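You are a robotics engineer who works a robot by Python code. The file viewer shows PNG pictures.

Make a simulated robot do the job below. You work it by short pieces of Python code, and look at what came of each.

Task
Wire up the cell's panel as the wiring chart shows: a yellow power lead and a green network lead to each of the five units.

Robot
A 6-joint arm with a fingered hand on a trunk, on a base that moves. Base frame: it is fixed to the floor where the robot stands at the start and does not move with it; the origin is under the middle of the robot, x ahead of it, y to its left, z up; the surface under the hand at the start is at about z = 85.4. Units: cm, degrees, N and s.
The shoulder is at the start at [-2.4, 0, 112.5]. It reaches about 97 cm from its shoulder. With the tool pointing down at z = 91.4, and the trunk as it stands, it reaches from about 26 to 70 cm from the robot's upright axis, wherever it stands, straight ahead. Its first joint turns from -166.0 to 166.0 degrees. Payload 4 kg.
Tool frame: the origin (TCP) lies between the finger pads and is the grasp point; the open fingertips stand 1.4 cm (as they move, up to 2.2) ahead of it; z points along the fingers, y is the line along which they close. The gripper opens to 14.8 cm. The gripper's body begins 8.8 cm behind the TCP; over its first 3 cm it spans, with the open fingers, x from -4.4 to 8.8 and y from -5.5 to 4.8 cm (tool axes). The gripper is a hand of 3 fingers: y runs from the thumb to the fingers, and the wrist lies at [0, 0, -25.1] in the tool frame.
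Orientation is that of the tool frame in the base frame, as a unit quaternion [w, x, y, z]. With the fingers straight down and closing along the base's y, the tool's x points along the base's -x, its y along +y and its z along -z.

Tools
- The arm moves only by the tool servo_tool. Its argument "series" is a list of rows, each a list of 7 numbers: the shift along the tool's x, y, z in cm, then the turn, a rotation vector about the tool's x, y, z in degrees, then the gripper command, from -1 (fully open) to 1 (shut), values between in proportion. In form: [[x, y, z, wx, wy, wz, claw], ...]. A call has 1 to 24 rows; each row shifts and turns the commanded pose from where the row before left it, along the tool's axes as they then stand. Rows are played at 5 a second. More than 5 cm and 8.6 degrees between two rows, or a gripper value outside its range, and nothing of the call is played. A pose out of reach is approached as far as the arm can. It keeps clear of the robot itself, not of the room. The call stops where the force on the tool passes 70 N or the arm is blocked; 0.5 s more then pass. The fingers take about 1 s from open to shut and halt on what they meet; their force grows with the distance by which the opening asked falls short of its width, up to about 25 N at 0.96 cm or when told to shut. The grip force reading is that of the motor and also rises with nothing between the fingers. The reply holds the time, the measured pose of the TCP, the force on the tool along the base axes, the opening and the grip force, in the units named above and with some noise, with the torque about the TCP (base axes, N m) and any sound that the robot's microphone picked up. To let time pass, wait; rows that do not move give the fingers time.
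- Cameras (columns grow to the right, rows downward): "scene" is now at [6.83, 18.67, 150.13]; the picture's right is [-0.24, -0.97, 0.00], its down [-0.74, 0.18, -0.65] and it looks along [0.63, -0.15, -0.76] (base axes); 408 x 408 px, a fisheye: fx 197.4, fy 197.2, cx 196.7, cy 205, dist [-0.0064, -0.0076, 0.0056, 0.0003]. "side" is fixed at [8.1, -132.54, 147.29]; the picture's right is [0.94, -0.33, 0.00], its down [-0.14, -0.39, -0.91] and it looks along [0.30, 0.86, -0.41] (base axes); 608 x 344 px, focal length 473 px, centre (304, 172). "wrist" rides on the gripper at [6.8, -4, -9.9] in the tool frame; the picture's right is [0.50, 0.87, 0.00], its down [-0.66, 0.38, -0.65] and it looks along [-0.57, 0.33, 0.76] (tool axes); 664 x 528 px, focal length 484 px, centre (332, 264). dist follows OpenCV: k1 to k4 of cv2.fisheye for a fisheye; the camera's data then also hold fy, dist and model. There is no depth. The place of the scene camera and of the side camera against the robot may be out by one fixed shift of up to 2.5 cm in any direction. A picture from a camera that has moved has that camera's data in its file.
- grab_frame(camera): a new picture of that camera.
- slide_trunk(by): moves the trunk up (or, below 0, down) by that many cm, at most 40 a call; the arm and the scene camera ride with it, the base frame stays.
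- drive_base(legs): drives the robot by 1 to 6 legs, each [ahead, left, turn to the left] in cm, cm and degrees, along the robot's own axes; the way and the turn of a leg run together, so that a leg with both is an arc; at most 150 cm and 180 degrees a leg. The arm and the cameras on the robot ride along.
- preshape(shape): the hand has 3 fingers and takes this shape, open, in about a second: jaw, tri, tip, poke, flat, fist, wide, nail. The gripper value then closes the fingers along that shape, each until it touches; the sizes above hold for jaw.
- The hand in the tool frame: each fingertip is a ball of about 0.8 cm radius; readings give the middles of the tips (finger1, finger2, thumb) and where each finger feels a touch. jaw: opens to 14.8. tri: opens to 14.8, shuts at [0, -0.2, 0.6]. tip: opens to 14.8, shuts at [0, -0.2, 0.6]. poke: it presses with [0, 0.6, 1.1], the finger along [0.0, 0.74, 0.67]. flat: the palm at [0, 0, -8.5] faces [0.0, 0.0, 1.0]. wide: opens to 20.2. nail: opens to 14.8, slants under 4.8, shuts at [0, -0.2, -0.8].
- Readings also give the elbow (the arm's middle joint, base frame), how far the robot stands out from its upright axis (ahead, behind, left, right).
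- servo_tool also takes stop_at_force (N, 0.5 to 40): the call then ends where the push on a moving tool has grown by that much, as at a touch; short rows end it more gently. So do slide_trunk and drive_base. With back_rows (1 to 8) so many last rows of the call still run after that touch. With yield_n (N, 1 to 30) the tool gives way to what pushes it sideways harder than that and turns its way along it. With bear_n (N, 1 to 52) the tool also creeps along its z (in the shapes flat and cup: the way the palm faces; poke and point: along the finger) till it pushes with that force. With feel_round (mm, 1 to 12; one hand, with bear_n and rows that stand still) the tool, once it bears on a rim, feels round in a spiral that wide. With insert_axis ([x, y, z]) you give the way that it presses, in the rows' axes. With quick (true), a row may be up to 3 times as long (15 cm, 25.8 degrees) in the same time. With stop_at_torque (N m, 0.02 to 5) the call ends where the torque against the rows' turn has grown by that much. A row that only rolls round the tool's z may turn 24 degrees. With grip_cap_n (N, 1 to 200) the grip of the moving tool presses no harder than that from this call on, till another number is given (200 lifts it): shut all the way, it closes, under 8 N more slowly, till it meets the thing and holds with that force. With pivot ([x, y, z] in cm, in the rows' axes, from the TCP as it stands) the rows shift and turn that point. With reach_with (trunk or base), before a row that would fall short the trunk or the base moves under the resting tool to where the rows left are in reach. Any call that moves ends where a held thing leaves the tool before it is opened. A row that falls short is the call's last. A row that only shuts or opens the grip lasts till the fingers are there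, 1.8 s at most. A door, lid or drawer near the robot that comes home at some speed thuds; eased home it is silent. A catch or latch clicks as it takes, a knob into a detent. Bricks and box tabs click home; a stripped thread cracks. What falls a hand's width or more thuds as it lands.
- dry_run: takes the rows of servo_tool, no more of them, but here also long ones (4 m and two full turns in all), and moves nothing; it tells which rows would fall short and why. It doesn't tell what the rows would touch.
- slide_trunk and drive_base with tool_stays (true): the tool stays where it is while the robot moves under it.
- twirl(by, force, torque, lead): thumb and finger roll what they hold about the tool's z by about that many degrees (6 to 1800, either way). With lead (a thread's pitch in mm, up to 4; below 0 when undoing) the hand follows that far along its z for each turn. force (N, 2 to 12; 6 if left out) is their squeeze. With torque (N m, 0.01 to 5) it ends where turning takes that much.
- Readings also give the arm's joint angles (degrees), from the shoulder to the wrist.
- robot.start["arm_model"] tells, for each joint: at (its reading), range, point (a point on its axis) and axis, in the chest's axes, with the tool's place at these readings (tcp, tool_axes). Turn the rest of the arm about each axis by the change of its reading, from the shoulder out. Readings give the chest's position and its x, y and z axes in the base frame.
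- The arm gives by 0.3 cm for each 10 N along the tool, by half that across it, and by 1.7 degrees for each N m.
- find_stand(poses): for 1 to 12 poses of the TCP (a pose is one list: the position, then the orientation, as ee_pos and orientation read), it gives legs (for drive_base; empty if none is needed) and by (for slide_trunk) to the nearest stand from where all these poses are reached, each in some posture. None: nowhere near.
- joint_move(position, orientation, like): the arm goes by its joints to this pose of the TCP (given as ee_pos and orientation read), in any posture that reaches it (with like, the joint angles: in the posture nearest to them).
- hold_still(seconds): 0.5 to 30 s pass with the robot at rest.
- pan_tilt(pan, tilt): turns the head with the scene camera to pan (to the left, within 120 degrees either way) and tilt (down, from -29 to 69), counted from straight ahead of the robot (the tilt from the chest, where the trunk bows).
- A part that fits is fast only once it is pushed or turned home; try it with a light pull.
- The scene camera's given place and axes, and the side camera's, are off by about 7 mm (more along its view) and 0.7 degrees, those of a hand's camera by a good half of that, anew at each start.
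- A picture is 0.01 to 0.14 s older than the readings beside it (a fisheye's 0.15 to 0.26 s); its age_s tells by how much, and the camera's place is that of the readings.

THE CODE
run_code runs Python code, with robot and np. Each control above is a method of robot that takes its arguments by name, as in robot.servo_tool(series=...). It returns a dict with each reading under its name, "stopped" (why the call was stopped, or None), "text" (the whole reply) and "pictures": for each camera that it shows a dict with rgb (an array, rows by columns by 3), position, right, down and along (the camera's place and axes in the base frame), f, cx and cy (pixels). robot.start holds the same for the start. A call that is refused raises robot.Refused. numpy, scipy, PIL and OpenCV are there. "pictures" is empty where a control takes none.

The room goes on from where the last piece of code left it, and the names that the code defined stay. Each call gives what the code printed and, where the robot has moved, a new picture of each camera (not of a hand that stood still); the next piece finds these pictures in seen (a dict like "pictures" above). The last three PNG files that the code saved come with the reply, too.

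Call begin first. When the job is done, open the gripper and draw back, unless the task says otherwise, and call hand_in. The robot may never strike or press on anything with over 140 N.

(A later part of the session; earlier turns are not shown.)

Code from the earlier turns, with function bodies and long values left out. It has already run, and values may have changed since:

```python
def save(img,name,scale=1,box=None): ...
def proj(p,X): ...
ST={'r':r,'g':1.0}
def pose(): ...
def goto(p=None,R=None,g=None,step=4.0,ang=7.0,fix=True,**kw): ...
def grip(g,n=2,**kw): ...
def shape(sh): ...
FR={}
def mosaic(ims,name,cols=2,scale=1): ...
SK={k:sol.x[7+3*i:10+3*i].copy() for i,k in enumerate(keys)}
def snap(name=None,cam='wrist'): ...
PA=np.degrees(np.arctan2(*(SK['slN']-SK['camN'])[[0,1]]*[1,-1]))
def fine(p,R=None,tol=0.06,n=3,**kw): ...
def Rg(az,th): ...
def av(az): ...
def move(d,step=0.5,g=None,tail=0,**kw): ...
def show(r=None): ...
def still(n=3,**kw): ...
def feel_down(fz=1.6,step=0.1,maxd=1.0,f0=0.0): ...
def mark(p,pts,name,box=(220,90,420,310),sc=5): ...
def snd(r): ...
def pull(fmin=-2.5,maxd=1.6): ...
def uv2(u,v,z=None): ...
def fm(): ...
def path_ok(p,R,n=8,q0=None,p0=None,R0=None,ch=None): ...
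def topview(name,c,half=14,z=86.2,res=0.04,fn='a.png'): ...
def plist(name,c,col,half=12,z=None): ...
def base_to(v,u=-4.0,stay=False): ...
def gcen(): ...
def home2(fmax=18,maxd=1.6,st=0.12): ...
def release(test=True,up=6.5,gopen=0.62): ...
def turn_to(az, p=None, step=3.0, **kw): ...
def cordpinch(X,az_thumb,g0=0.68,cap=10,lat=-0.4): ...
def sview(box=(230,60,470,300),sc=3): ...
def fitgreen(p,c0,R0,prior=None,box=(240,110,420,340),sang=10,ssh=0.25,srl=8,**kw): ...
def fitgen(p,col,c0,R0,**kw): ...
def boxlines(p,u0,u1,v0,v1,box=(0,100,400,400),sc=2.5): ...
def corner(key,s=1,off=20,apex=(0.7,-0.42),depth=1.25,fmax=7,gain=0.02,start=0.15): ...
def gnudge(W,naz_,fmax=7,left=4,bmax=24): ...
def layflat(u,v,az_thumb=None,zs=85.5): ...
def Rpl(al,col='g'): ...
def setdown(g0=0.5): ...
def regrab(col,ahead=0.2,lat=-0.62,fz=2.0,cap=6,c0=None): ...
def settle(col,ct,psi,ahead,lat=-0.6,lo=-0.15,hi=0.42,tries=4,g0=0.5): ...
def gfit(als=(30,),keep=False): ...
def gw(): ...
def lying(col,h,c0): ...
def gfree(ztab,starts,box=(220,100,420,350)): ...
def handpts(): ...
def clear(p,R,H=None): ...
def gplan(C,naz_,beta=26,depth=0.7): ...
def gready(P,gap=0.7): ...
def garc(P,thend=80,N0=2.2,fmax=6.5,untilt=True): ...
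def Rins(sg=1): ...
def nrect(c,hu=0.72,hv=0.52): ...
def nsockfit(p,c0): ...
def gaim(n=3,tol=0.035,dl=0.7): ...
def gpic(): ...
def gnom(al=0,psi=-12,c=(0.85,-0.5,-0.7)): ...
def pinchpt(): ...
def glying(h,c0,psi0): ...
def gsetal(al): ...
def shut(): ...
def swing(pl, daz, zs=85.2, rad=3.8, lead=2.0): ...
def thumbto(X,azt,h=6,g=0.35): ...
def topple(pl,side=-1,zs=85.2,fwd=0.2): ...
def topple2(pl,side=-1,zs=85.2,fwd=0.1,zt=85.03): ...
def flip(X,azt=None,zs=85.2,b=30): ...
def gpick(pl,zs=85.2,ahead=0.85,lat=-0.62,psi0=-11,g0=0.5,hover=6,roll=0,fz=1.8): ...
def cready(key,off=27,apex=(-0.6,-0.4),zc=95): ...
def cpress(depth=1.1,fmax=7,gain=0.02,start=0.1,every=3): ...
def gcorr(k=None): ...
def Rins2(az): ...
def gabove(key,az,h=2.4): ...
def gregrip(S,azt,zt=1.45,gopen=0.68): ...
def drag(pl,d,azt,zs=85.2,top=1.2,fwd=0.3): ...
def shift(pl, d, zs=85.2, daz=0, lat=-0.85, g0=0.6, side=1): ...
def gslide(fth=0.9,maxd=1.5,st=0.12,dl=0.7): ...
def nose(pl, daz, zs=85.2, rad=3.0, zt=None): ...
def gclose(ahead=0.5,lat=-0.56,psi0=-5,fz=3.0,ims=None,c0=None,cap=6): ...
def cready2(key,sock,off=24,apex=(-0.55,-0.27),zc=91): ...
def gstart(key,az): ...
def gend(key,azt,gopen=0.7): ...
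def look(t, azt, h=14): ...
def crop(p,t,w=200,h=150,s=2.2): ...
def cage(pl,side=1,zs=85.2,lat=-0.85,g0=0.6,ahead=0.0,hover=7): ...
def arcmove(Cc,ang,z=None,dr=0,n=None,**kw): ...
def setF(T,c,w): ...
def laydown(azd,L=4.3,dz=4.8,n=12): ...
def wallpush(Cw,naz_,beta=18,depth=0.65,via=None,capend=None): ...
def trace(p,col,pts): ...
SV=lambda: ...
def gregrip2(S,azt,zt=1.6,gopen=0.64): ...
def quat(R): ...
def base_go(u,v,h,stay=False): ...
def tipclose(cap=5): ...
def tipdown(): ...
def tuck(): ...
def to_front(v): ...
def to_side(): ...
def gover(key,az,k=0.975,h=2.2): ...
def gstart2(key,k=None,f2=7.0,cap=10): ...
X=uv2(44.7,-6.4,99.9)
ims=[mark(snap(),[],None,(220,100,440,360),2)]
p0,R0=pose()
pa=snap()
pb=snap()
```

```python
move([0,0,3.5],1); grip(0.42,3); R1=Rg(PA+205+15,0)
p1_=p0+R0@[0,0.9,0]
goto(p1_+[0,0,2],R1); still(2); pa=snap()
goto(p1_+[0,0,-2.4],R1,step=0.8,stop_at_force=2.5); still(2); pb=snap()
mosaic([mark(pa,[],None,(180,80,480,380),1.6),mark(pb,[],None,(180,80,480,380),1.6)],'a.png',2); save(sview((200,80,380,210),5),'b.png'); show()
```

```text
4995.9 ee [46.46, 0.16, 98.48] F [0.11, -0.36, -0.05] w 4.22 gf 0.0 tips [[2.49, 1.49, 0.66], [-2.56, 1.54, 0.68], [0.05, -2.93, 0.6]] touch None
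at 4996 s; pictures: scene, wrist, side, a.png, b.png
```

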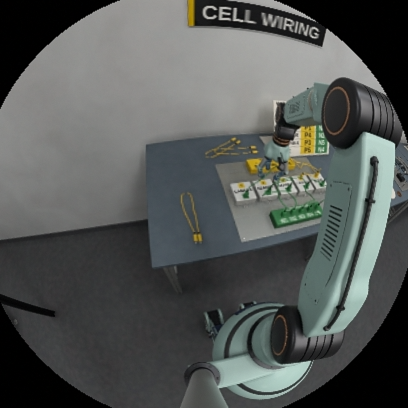

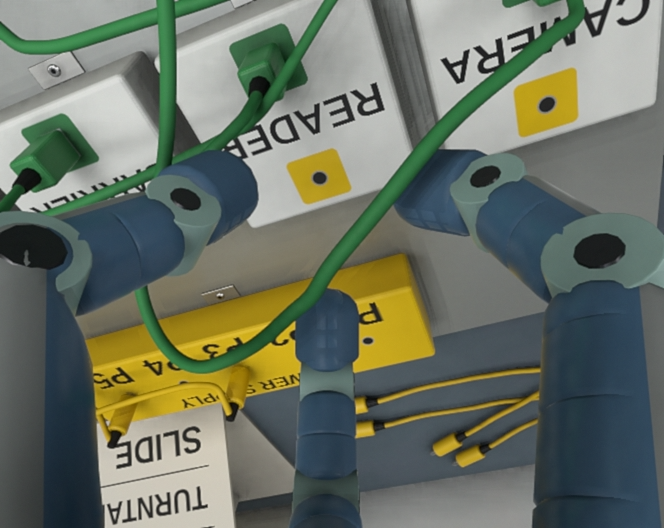

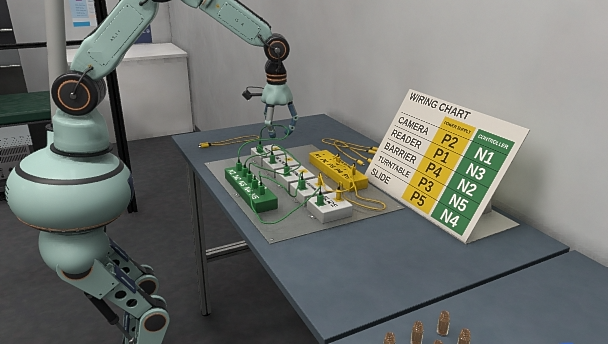

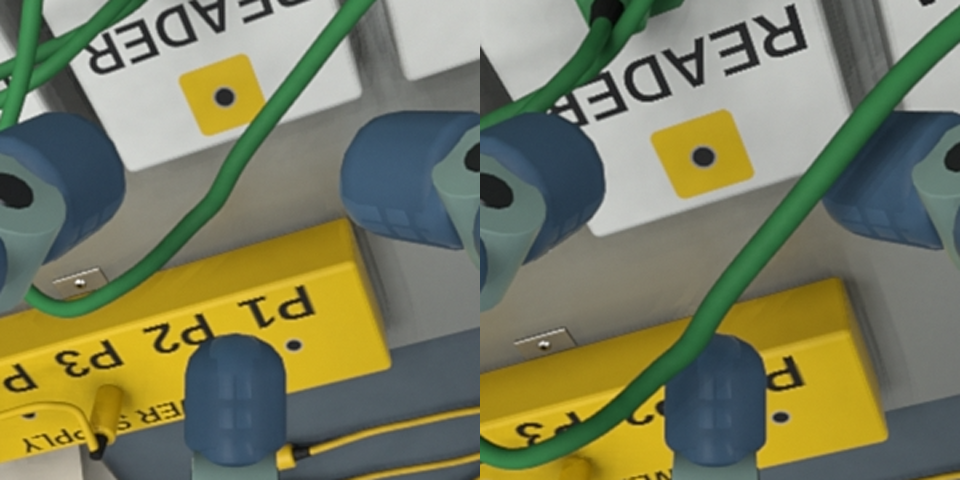

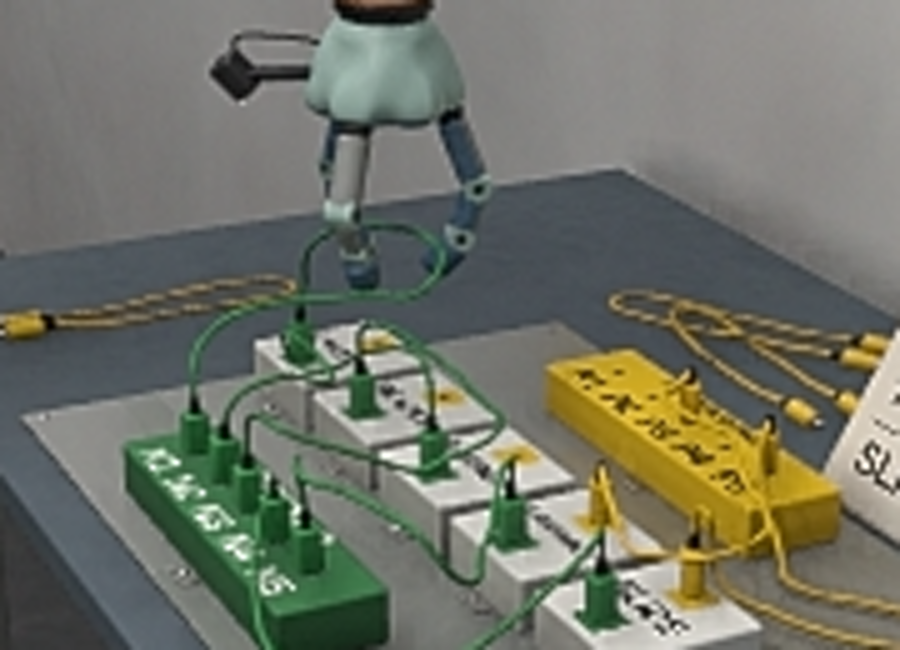

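```python
grip(0.7,2); move([0,0,1.5]-R0@[0,0.5,0],0.4,tail=1)
grip(1.0,5,grip_cap_n=6); show(); ims=[mark(snap(),[],None,(220,100,440,360),2)]
p0,R0=pose()
for u,v,z in [(42.5,-4.2,102.5),(39.7,-1.4,103.0),(36.8,1.5,102.0)]:
    r=goto(uv2(u,v,z),R0,step=0.8,stop_at_force=2.5); print(r['stopped'],np.round(r['contact_force'],1),r.get('touch'))
    if r['stopped']: break
ims.append(mark(snap(),[],None,(220,100,440,360),2)); mosaic(ims,'a.png',2); save(sview((200,80,380,210),5),'b.png'); show()
```

```text
5000.1 ee [46.09, -0.25, 99.81] F [0.06, 0.02, 0.08] w 0.04 gf 6.3 tips [[0.42, 0.31, 0.79], [-0.48, 0.27, 0.77], [0.01, -0.47, 0.63]] touch None
None [ 0.2  1.1 -1.1] None
STOPPED: stopped in row 5: the force on the tool changed by as much as was asked; the commanded pose now lies on the row's line, as far along as the tool got
stopped in row 5: the force on the tool changed by as much as was asked; the commanded pose now lies on the row's line, as far along as the tool got [ 1.6  0.1 -2.4] None
5004.9 ee [39.59, 3.87, 103.12] F [1.6, 0.1, -2.4] w 0.04 gf 6.2 tips [[0.41, 0.41, 0.79], [-0.48, 0.27, 0.77], [0.01, -0.47, 0.63]] touch None
at 5005 s; pictures: scene, wrist, side, a.png, b.png
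```

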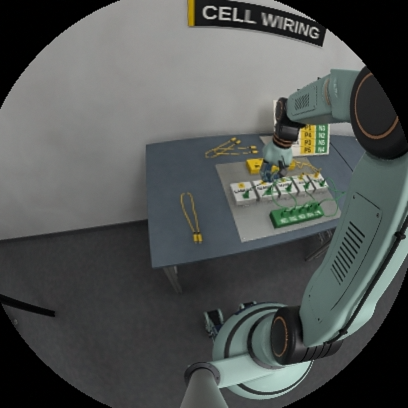

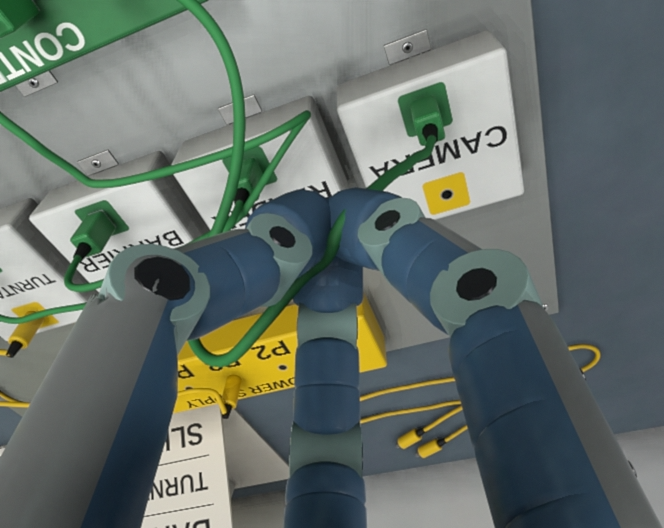

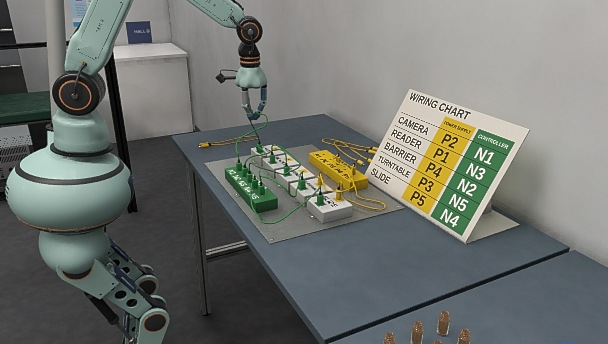

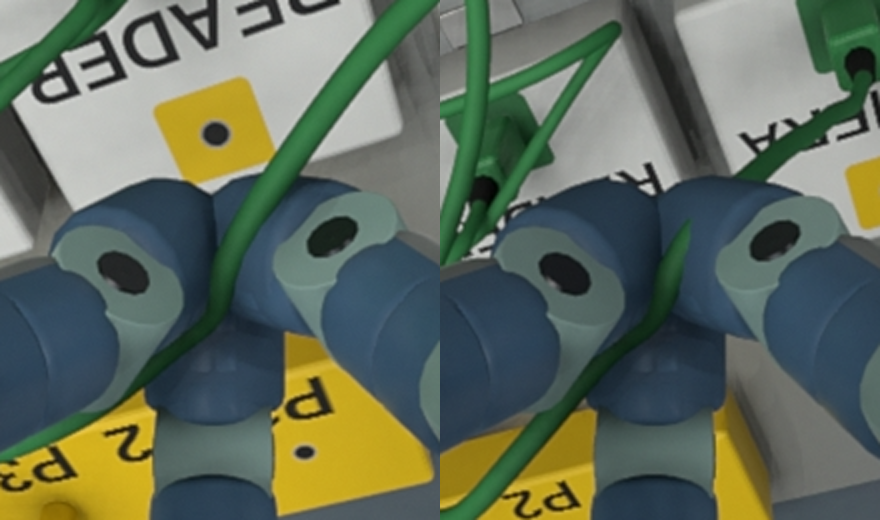

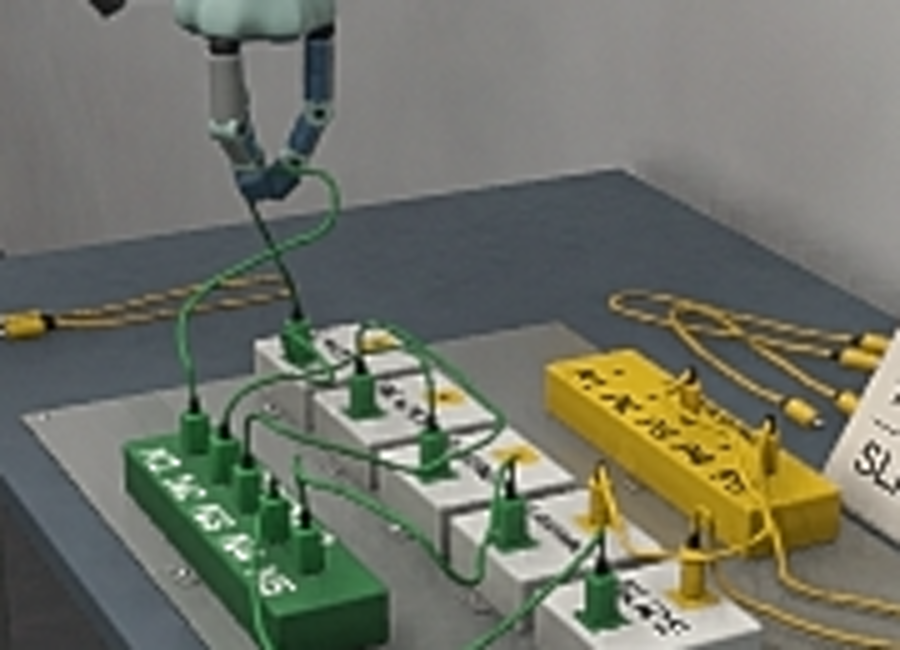

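```python
ims=[]
for u,v,z,a in [(39.5,-0.8,100.8,205),(37.5,0.8,99.8,170),(36.0,2.8,98.3,135),(35.2,4.8,96.0,100)]:
    r=goto(uv2(u,v,z),Rg(PA+a,0),step=0.8,stop_at_force=2.5); print(r['stopped'],np.round(r['contact_force'],1),r.get('touch'))
    ims.append(sview((200,80,340,200),3.4))
    if r['stopped']: break
mosaic(ims,'a.png',2); show()
```

```text
None [-0.4 -0.6  0.4] None
None [-0.3  0.1  1.2] None
None [-1.1  0.   0.5] None
None [0.  0.7 0.8] None
5011.3 ee [34.24, 9.46, 95.84] F [0.0, 0.7, 0.8] w 0.04 gf 6.1 tips [[0.45, 0.34, 0.84], [-0.48, 0.27, 0.77], [0.01, -0.47, 0.63]] touch None
at 5011 s; pictures: scene, wrist, side, a.png
```

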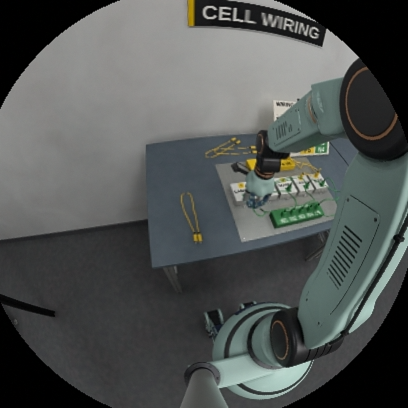

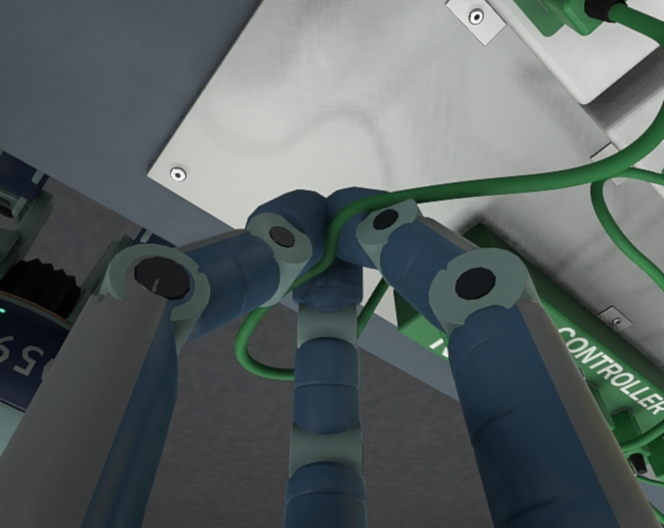

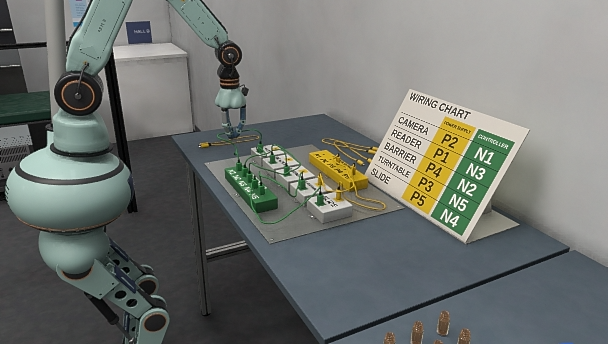

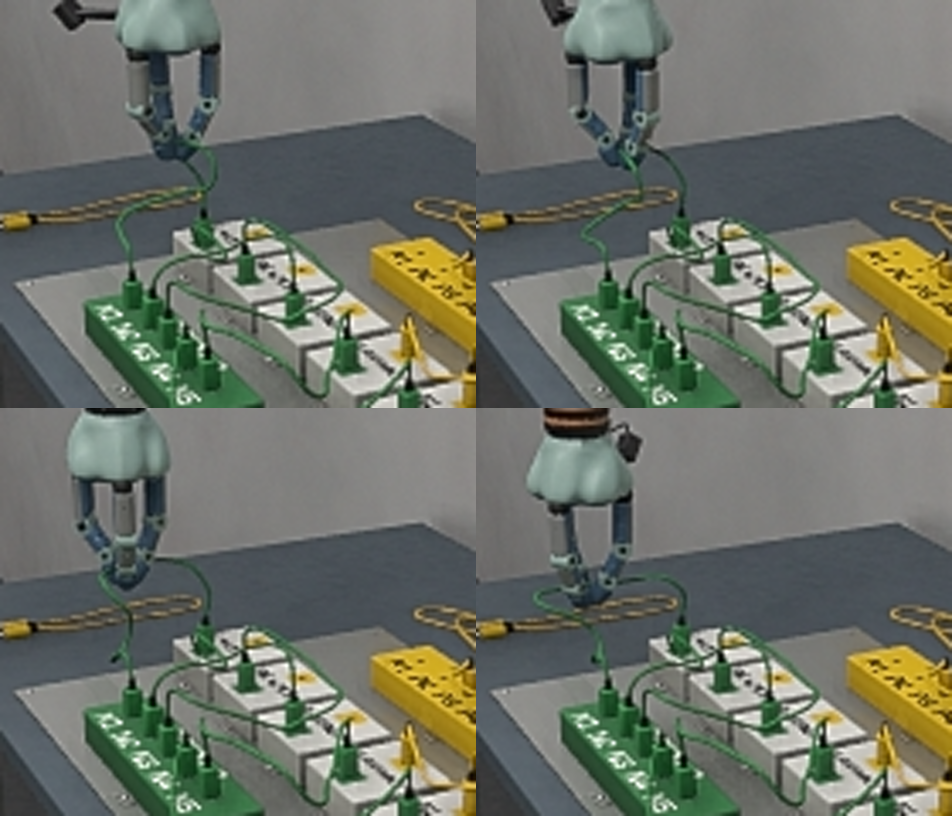

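```python
ims=[]
for u,v,z,a in [(35.0,5.0,93.0,90),(35.2,5.0,90.5,85)]:
    r=goto(uv2(u,v,z),Rg(PA+a,0),step=0.8,stop_at_force=2.5); print(r['stopped'],np.round(r['contact_force'],1),r.get('touch'))
    if r['stopped']: break
ims.append(sview((200,80,340,200),3.4))
grip(0.6,3); grip(0.2,4); ims.append(sview((200,80,340,200),3.4)); a=snap()['rgb']
r=move([0,0,12],1.0,stop_at_force=1.5,tail=2); ims.append(sview((200,80,340,200),3.4))
mosaic(ims,'a.png',3); save(a,'b.png'); show()
```

```text
None [-0.4  0.3 -0.2] None
None [0.5 1.2 0.5] None
5022.5 ee [34.27, 9.63, 102.62] F [-0.1, -0.64, -0.14] w 5.98 gf 0.2 tips [[3.2, 1.97, 0.55], [-3.31, 1.96, 0.59], [-0.03, -3.86, 0.59]] touch None
at 5023 s; pictures: scene, wrist, side, a.png, b.png
```

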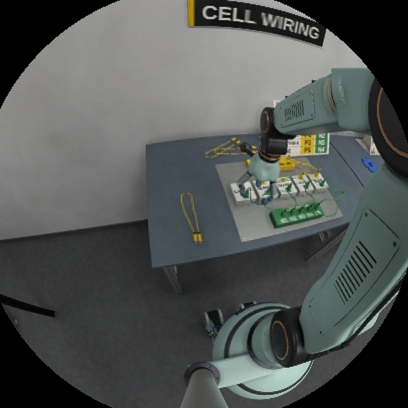

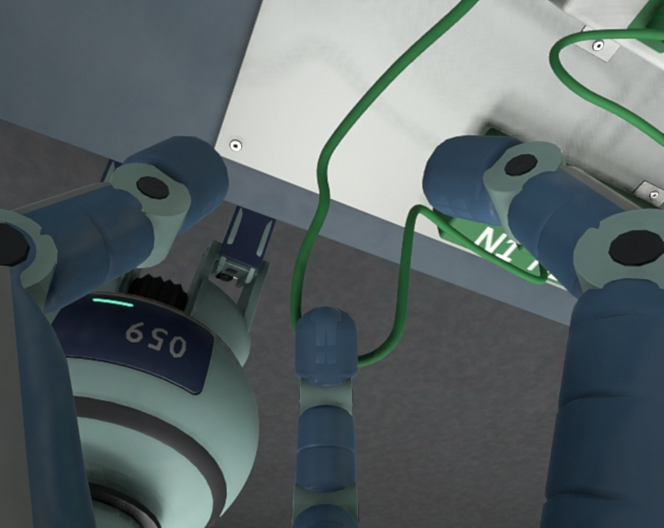

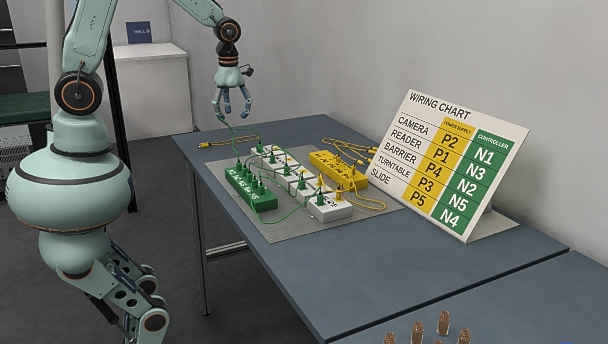

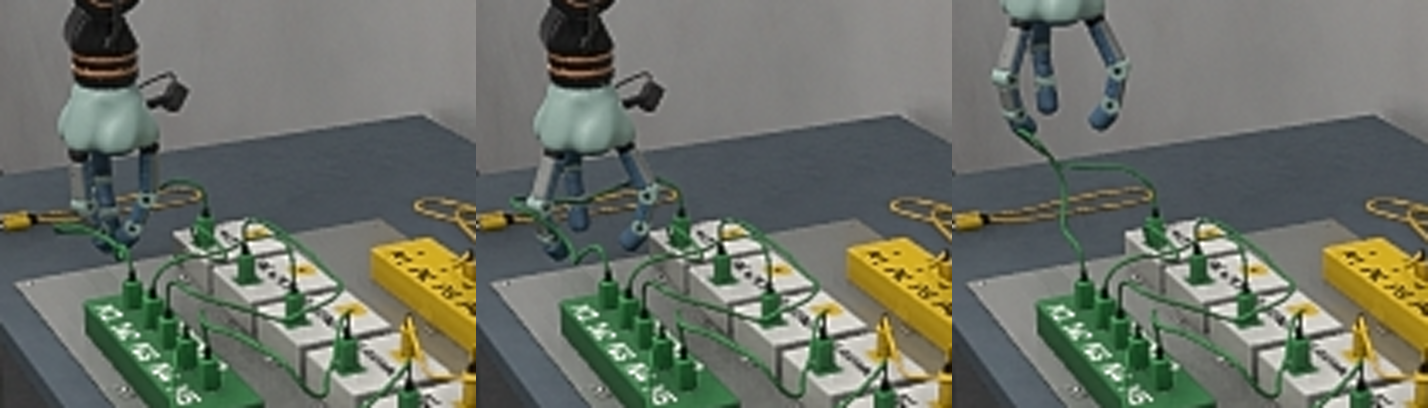

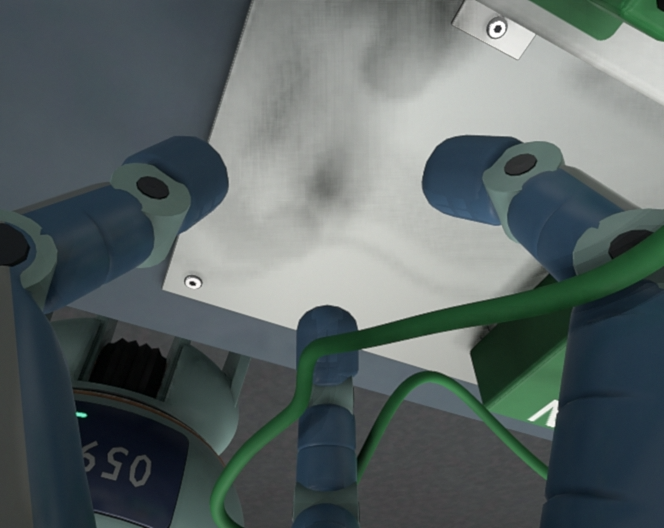

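```python
r=move([0,0,6],1.0,stop_at_force=1.5,tail=2)
a=sview((200,80,340,200),4)
t=SK['camN']+[0,0,1]
p2=look(t,PA+150,17); FR['c2']=p2
mosaic([a,mark(p2,[],None,tuple(int(x) for x in np.r_[np.ravel(proj(p2,t))[:2]-60,np.ravel(proj(p2,t))[:2]+60]),4)],'a.png',2); show()
```

```text
5028.4 ee [41.5, 17.99, 106.79] F [-0.04, -0.11, 0.27] w 5.98 gf 0.1 tips [[3.2, 1.97, 0.55], [-3.31, 1.96, 0.59], [-0.03, -3.86, 0.59]] touch None
at 5028 s; pictures: scene, wrist, side, a.png
```

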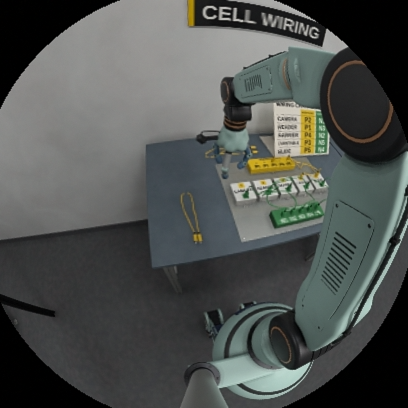

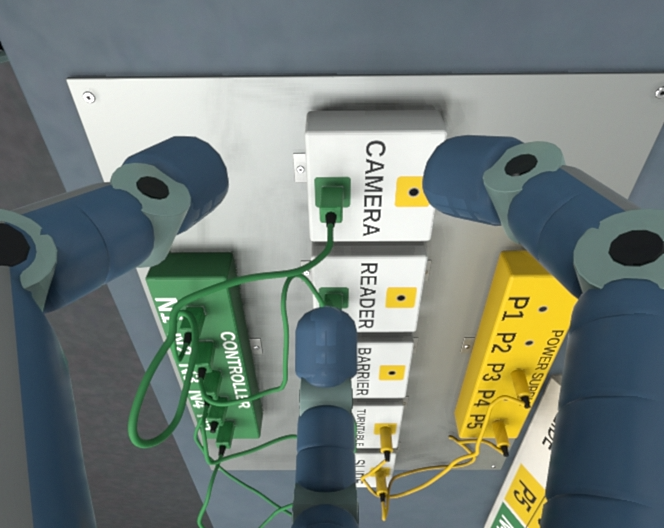

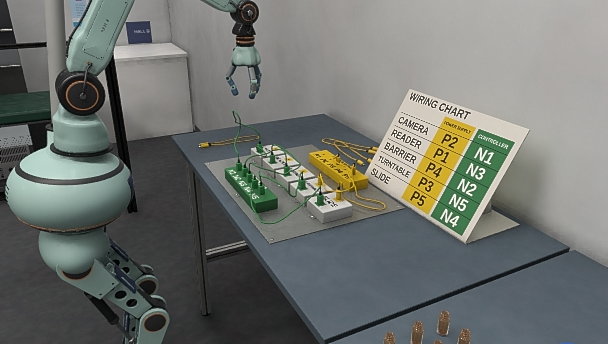

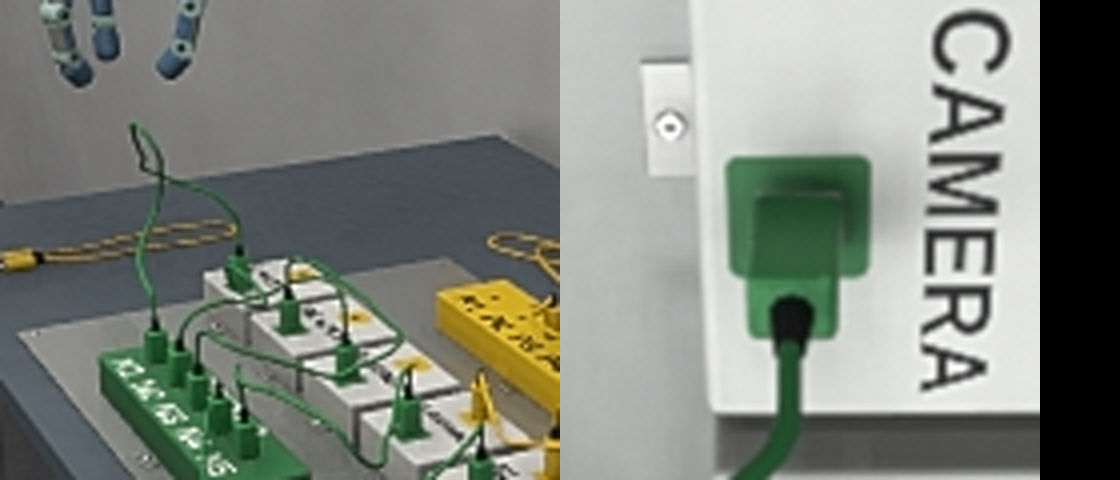

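```python
shape('nail'); grip(0.55,4,grip_cap_n=6)
base_to(20)
S=SK['camN'].copy(); R=Rg(PA,0)
turn_to(PA,np.r_[S[:2],106.5])
print(path_ok(S+[0,0,1.6],R)[0])
goto(S+[0,0,6],R,step=1.5,stop_at_force=3); fine(S+[0,0,4.5],R,stop_at_force=3); still(2); a=mark(snap(),[(S,(255,0,0))],None,(220,100,440,360),2)
r=goto(S+[0,0,1.6],R,step=0.5,stop_at_force=3); fine(S+[0,0,1.6],R); still(2); b=mark(snap(),[(S,(255,0,0))],None,(220,100,440,360),2)
mosaic([a,b],'a.png',2); show()
```

```text
base None [-3.95 20.15] 7.3 [40.16, 27.95, 106.74]
goto err 0.336125196149447 0.34120506565883413
13.236724104339629
5052.7 ee [42.84, 8.37, 90.34] F [-0.02, 0.13, -0.39] w 3.41 gf 0.1 tips [[2.19, 1.17, -0.78], [-2.05, 1.17, -0.79], [-0.04, -2.54, -0.75]] touch None
at 5053 s; pictures: scene, wrist, side, a.png
```

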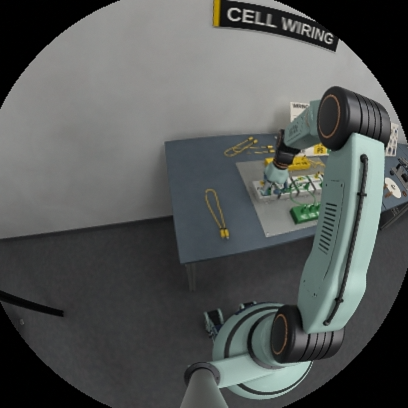

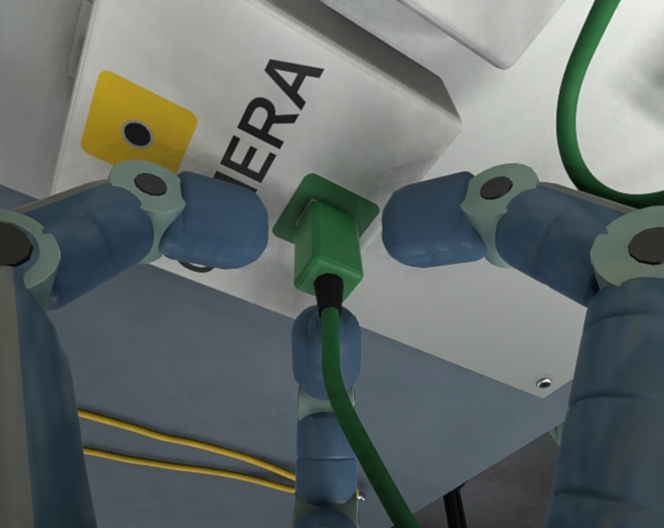

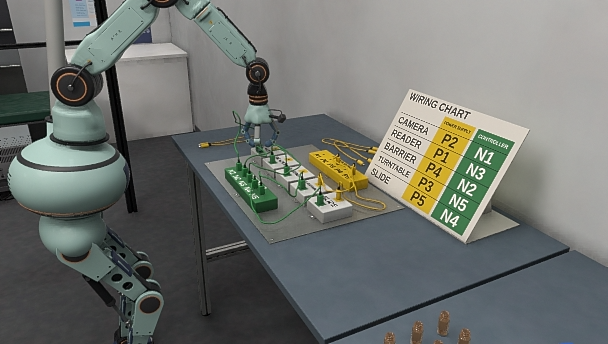

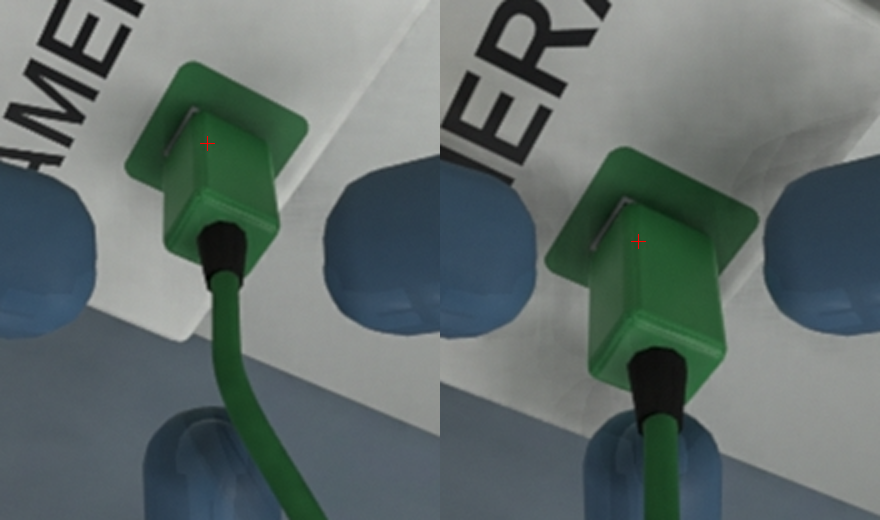

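```python
grip(0.95,4,grip_cap_n=6); show(); print(gcen()); ims=[mark(snap(),[],None,(250,160,410,350),2.6)]
grip(1.0,3,grip_cap_n=19)
h=home2(fmax=17); ims.append(mark(snap(),[],None,(250,160,410,350),2.6)); mosaic(ims,'a.png',2); print(h)
```

```text
5054.9 ee [42.8, 8.37, 90.32] F [-0.13, 0.07, 0.23] w 1.24 gf 5.6 tips [[1.32, 0.68, -0.84], [-1.25, 0.62, -0.78], [-0.05, -1.36, -0.93]] touch [[0.66, 0.71, -0.39], [-0.6, 0.71, -0.31], [-0.01, -0.77, -0.84]]
(array([0.05, 0.05]), np.float64(1.417047434138642))
1.58 [-3.   0.   2.4] d0.0; 1.57 [-1.5  0.4  4.4] d0.0; 1.62 [-1.6 -0.2  6.4] d0.0; 1.60 [-1.8  0.4  8.9] d0.0; 1.42 [-0.6  0.3 10.3] d0.0; 1.40 [-1.   0.8 11.3] d0.0; 1.29 [ 0.2  2.6 14.6] d0.0; 1.24 [-0.3  0.1 16.3] d0.1; 1.25 [-1.2  0.2 18.5] d0.1
5063.9 ee [42.65, 8.28, 90.01] F [-1.23, 0.17, 18.46] w 1.3 gf 19.0 tips [[1.19, 0.64, -0.85], [-1.28, 0.67, -0.8], [0.05, -1.38, -1.07]] touch [[0.72, 0.74, -0.2], [-0.6, 0.71, -0.19], [-0.02, -0.66, -0.4]]
False
at 5064 s; pictures: scene, wrist, side, a.png
```

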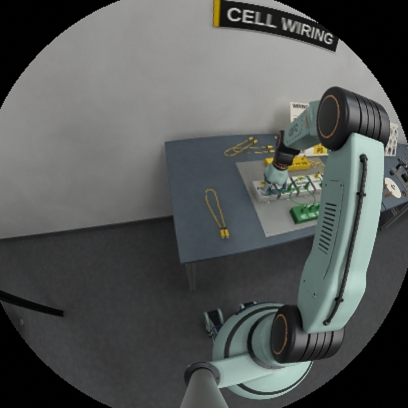

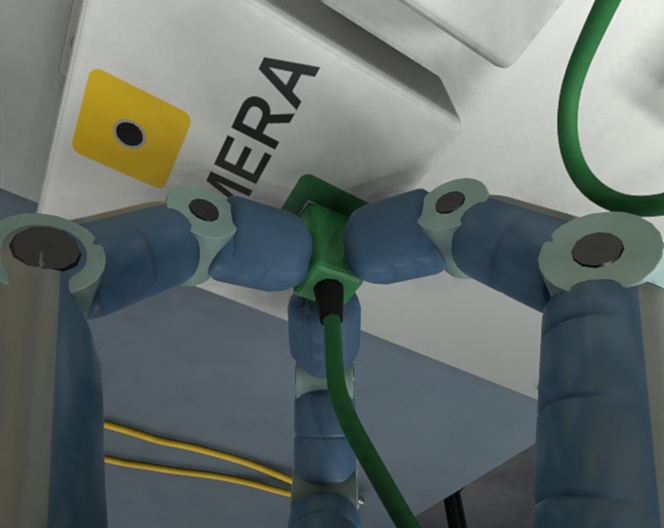

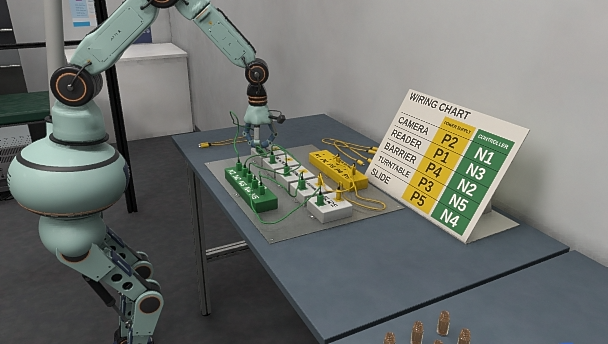

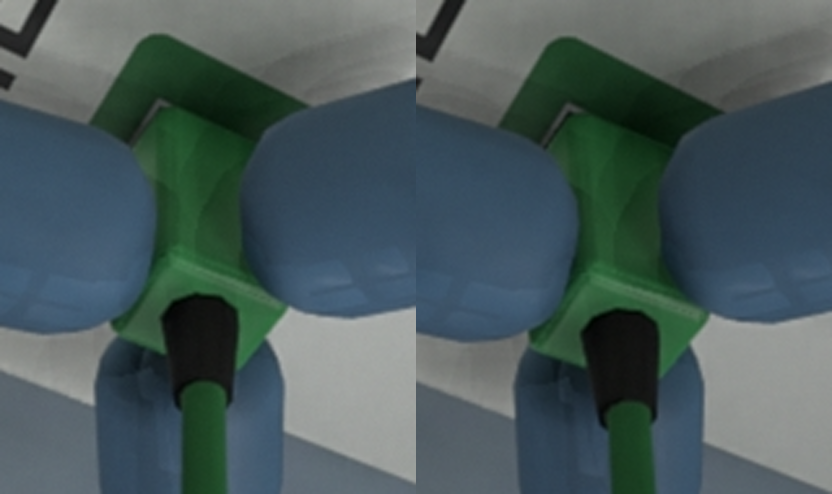

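```python
ims=[]
for k in range(3):
    r=move(av(PA)*0.11,0.11,tail=3); print(np.round(r['ee_pos']-SK['camN'],2),np.round(fm(),1),snd(r))
ims.append(mark(snap(),[],None,(270,160,390,320),3))
r=move([0,0,-0.12],0.12,tail=3); print(np.round(r['ee_pos']-SK['camN'],2),np.round(fm(),1),snd(r))
ims.append(mark(snap(),[],None,(270,160,390,320),3))
r=move(-av(PA)*0.1,0.11,tail=3)
ok=pull(-3.5); ims.append(mark(snap(),[],None,(270,160,390,320),3)); mosaic(ims,'a.png',3); show()
```

```text
[-0.13 -0.06  1.23] [-3.3  0.5 17.6] []
[-0.11 -0.04  1.22] [-4.4 -1.6 18.4] []
[-0.03  0.04  1.19] [-5.4 -0.1 17.7] []
[-0.02  0.04  1.19] [-5.1  0.2 19.2] []
pull 1.57 [-1.6   0.3  -3.57]
5077.2 ee [42.86, 8.4, 90.33] F [-1.6, 0.3, -3.57] w 1.05 gf 19.1 tips [[1.28, 0.66, -0.71], [-1.19, 0.7, -0.66], [-0.05, -1.27, -0.94]] touch [[0.73, 0.75, -0.27], [-0.66, 0.68, -0.1], [-0.05, -0.71, -0.64]]
at 5077 s; pictures: scene, wrist, side, a.png
```

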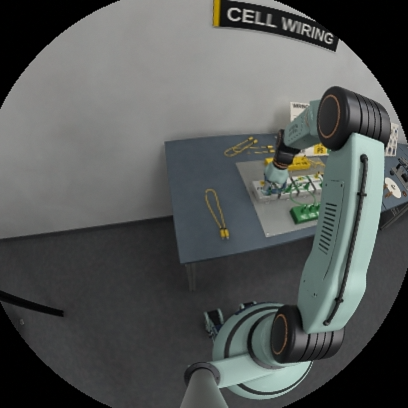

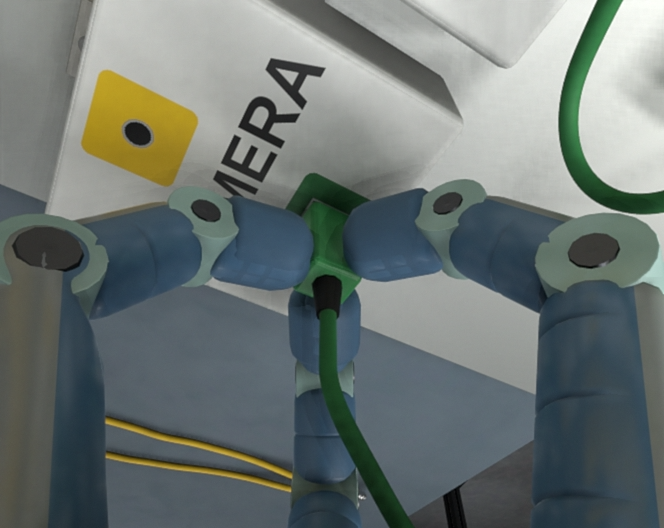

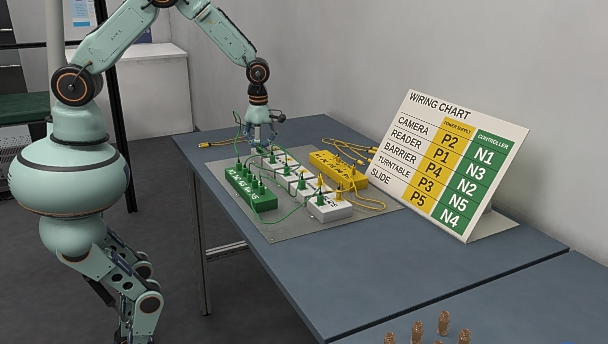

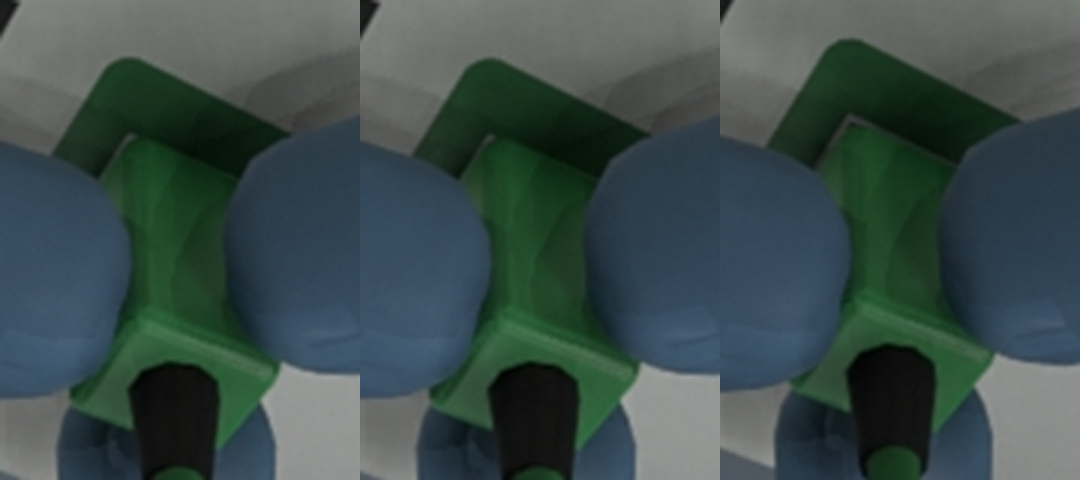

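```python
for k in range(5):
    r=move([0,0,-0.13],0.13,tail=2)
print(fm()); move([0,0,0.25],0.25,tail=1)
release(test=False,up=5,gopen=0.5)
goto(uv2(47,10,100),step=1.5,stop_at_force=2); 
base_to(28)
p=look(uv2(33,24,85.9),PA+250,16); FR['y3']=p
Y=plist('y3',uv2(31,24,85.9),'y'); topview('y3',uv2(38,24,85.9),half=16,z=85.6); show()
```

```text
[-2.55 -0.88  6.3 ]
5087.3 ee [43.02, 8.34, 94.98] F [-0.01, -0.02, -0.02] w 3.73 gf 0.0 tips [[2.28, 1.27, -0.75], [-2.23, 1.23, -0.76], [-0.08, -2.64, -0.76]] touch None
base None [-4.05 27.79] 7.7 [44.04, 24.23, 100.06]
goto err 0.380242985280964 0.5245545619521459
  plug [30.77 23.47] az -172.6 2.87 1.36
  plug [30.99 24.91] az -174.2 2.89 1.38
5101.9 ee [21.09, 25.08, 102.1] F [-0.29, -0.3, 0.06] w 3.73 gf 0.0 tips [[2.28, 1.27, -0.75], [-2.23, 1.23, -0.76], [-0.08, -2.64, -0.76]] touch None
at 5102 s; pictures: scene, wrist, side, a.png
```

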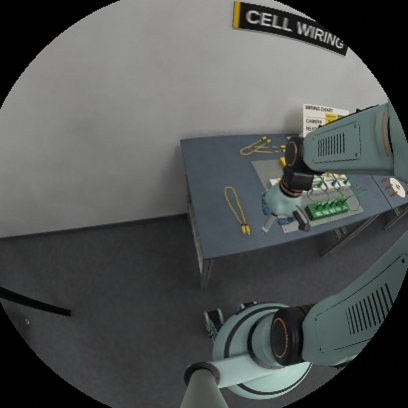

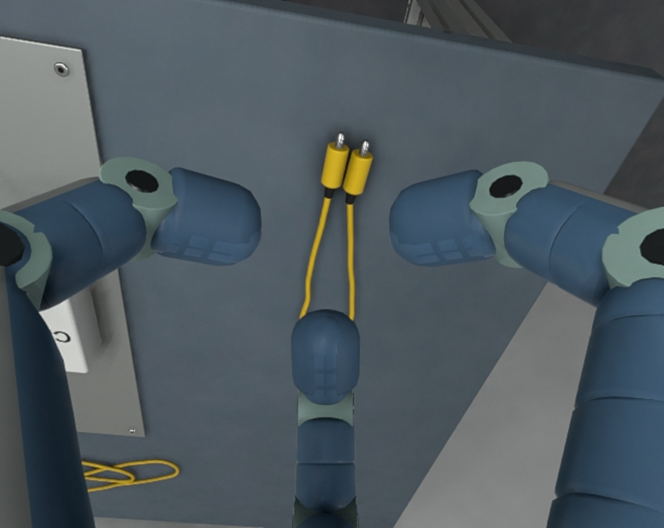

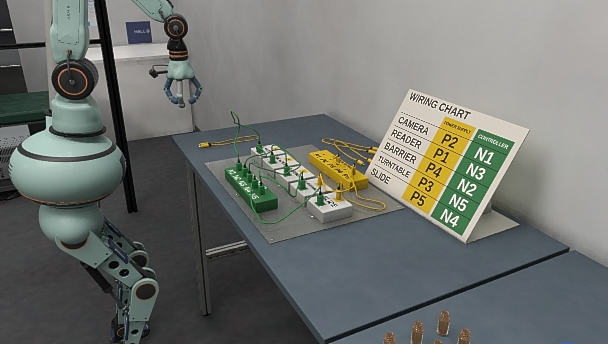

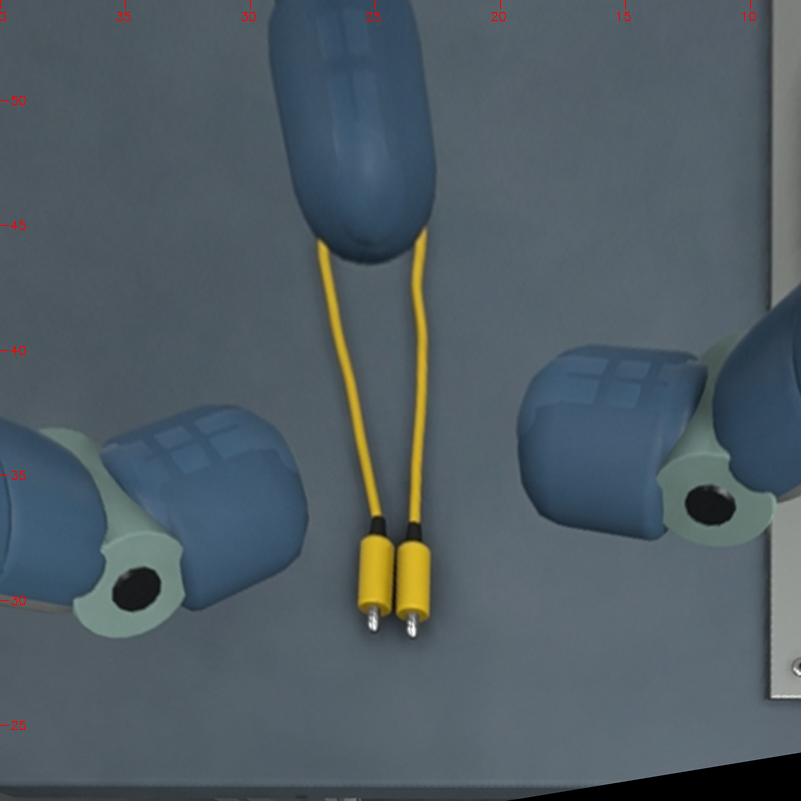

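```python
goto(pose()[0]+av(PA)*10,step=3)
shape('tip'); grip(0.2,4,grip_cap_n=6); ST['g']=0.2
p,R=thumbto(uv2(37.5,24.4,86.6+0.3),PA+270,g=0.2); still(2); ims=[mark(snap(),[(uv2(37.5,24.4,85.2),(255,0,0))],None,(100,40,480,380),1.3)]
move([0,0,-1.2],0.3,stop_at_force=2.5); ok,f=feel_down(0.8,0.12,1.0); print(ok,pose()[0][2],f); ims.append(mark(snap(),[],None,(100,40,480,380),1.3))
mosaic(ims,'a.png',2); show()
```

```text
True 86.51 [-0.19  0.38  2.72]
5117.9 ee [33.44, 32.81, 86.51] F [-0.19, 0.38, 2.72] w 6.04 gf 0.1 tips [[3.22, 1.9, 0.62], [-3.16, 1.84, 0.6], [0.07, -3.84, 0.55]] touch [[3.33, 1.82, 1.47], [-3.28, 1.68, 1.5], None]
at 5118 s; pictures: scene, wrist, side, a.png
```

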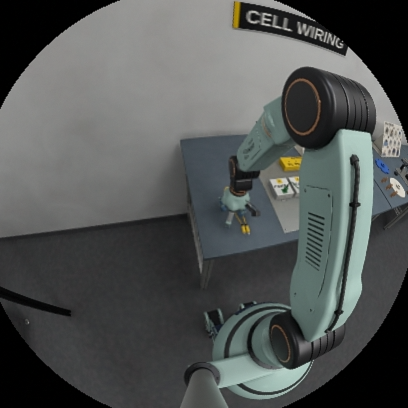

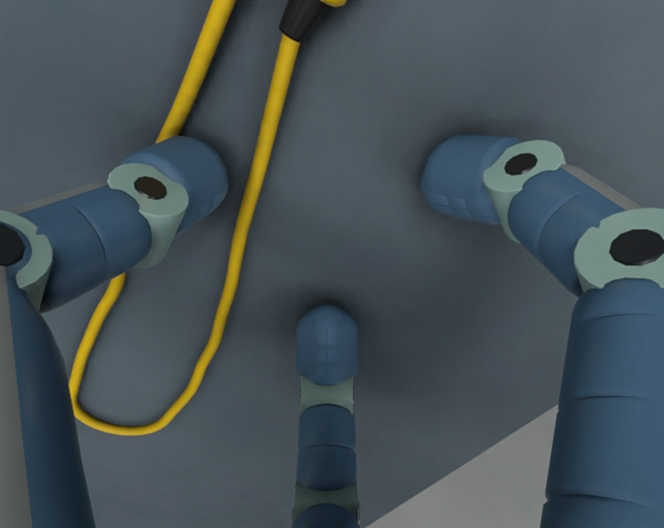

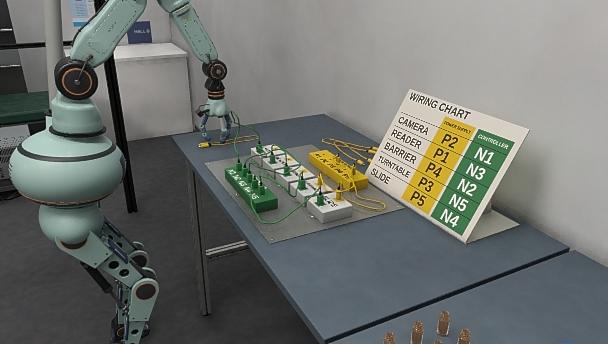

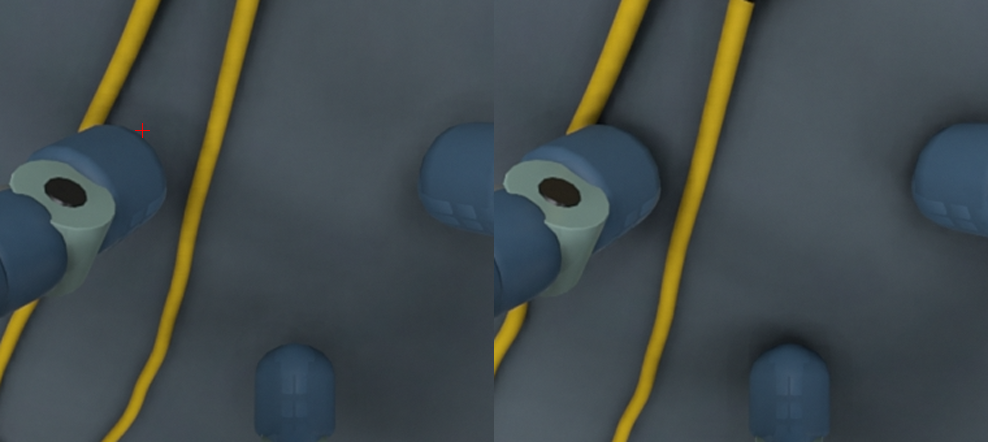

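```python
move([0,0,0.1],0.1,tail=1)
r=move(av(PA+90)*8.5+av(PA)*(-0.5),0.6,stop_at_force=4,tail=2); a=snap()['rgb']; move(av(PA-90)*0.6,0.4); move([0,0,8],1.5)
p=look(uv2(38,28,85.9),PA+205,18); FR['y3']=p
Y=plist('y3',uv2(33,28,85.9),'y'); topview('y3',uv2(40,26,85.9),half=16,z=85.6); save(a,'b.png'); show()
```

```text
plug [31.06 34.4 ] az -174.2 2.75 1.35
5127.9 ee [24.45, 37.33, 103.94] F [-0.11, -0.15, 0.0] w 6.07 gf 0.1 tips [[3.22, 1.9, 0.62], [-3.28, 1.96, 0.54], [0.07, -3.84, 0.55]] touch None
at 5128 s; pictures: scene, wrist, side, a.png, b.png
```

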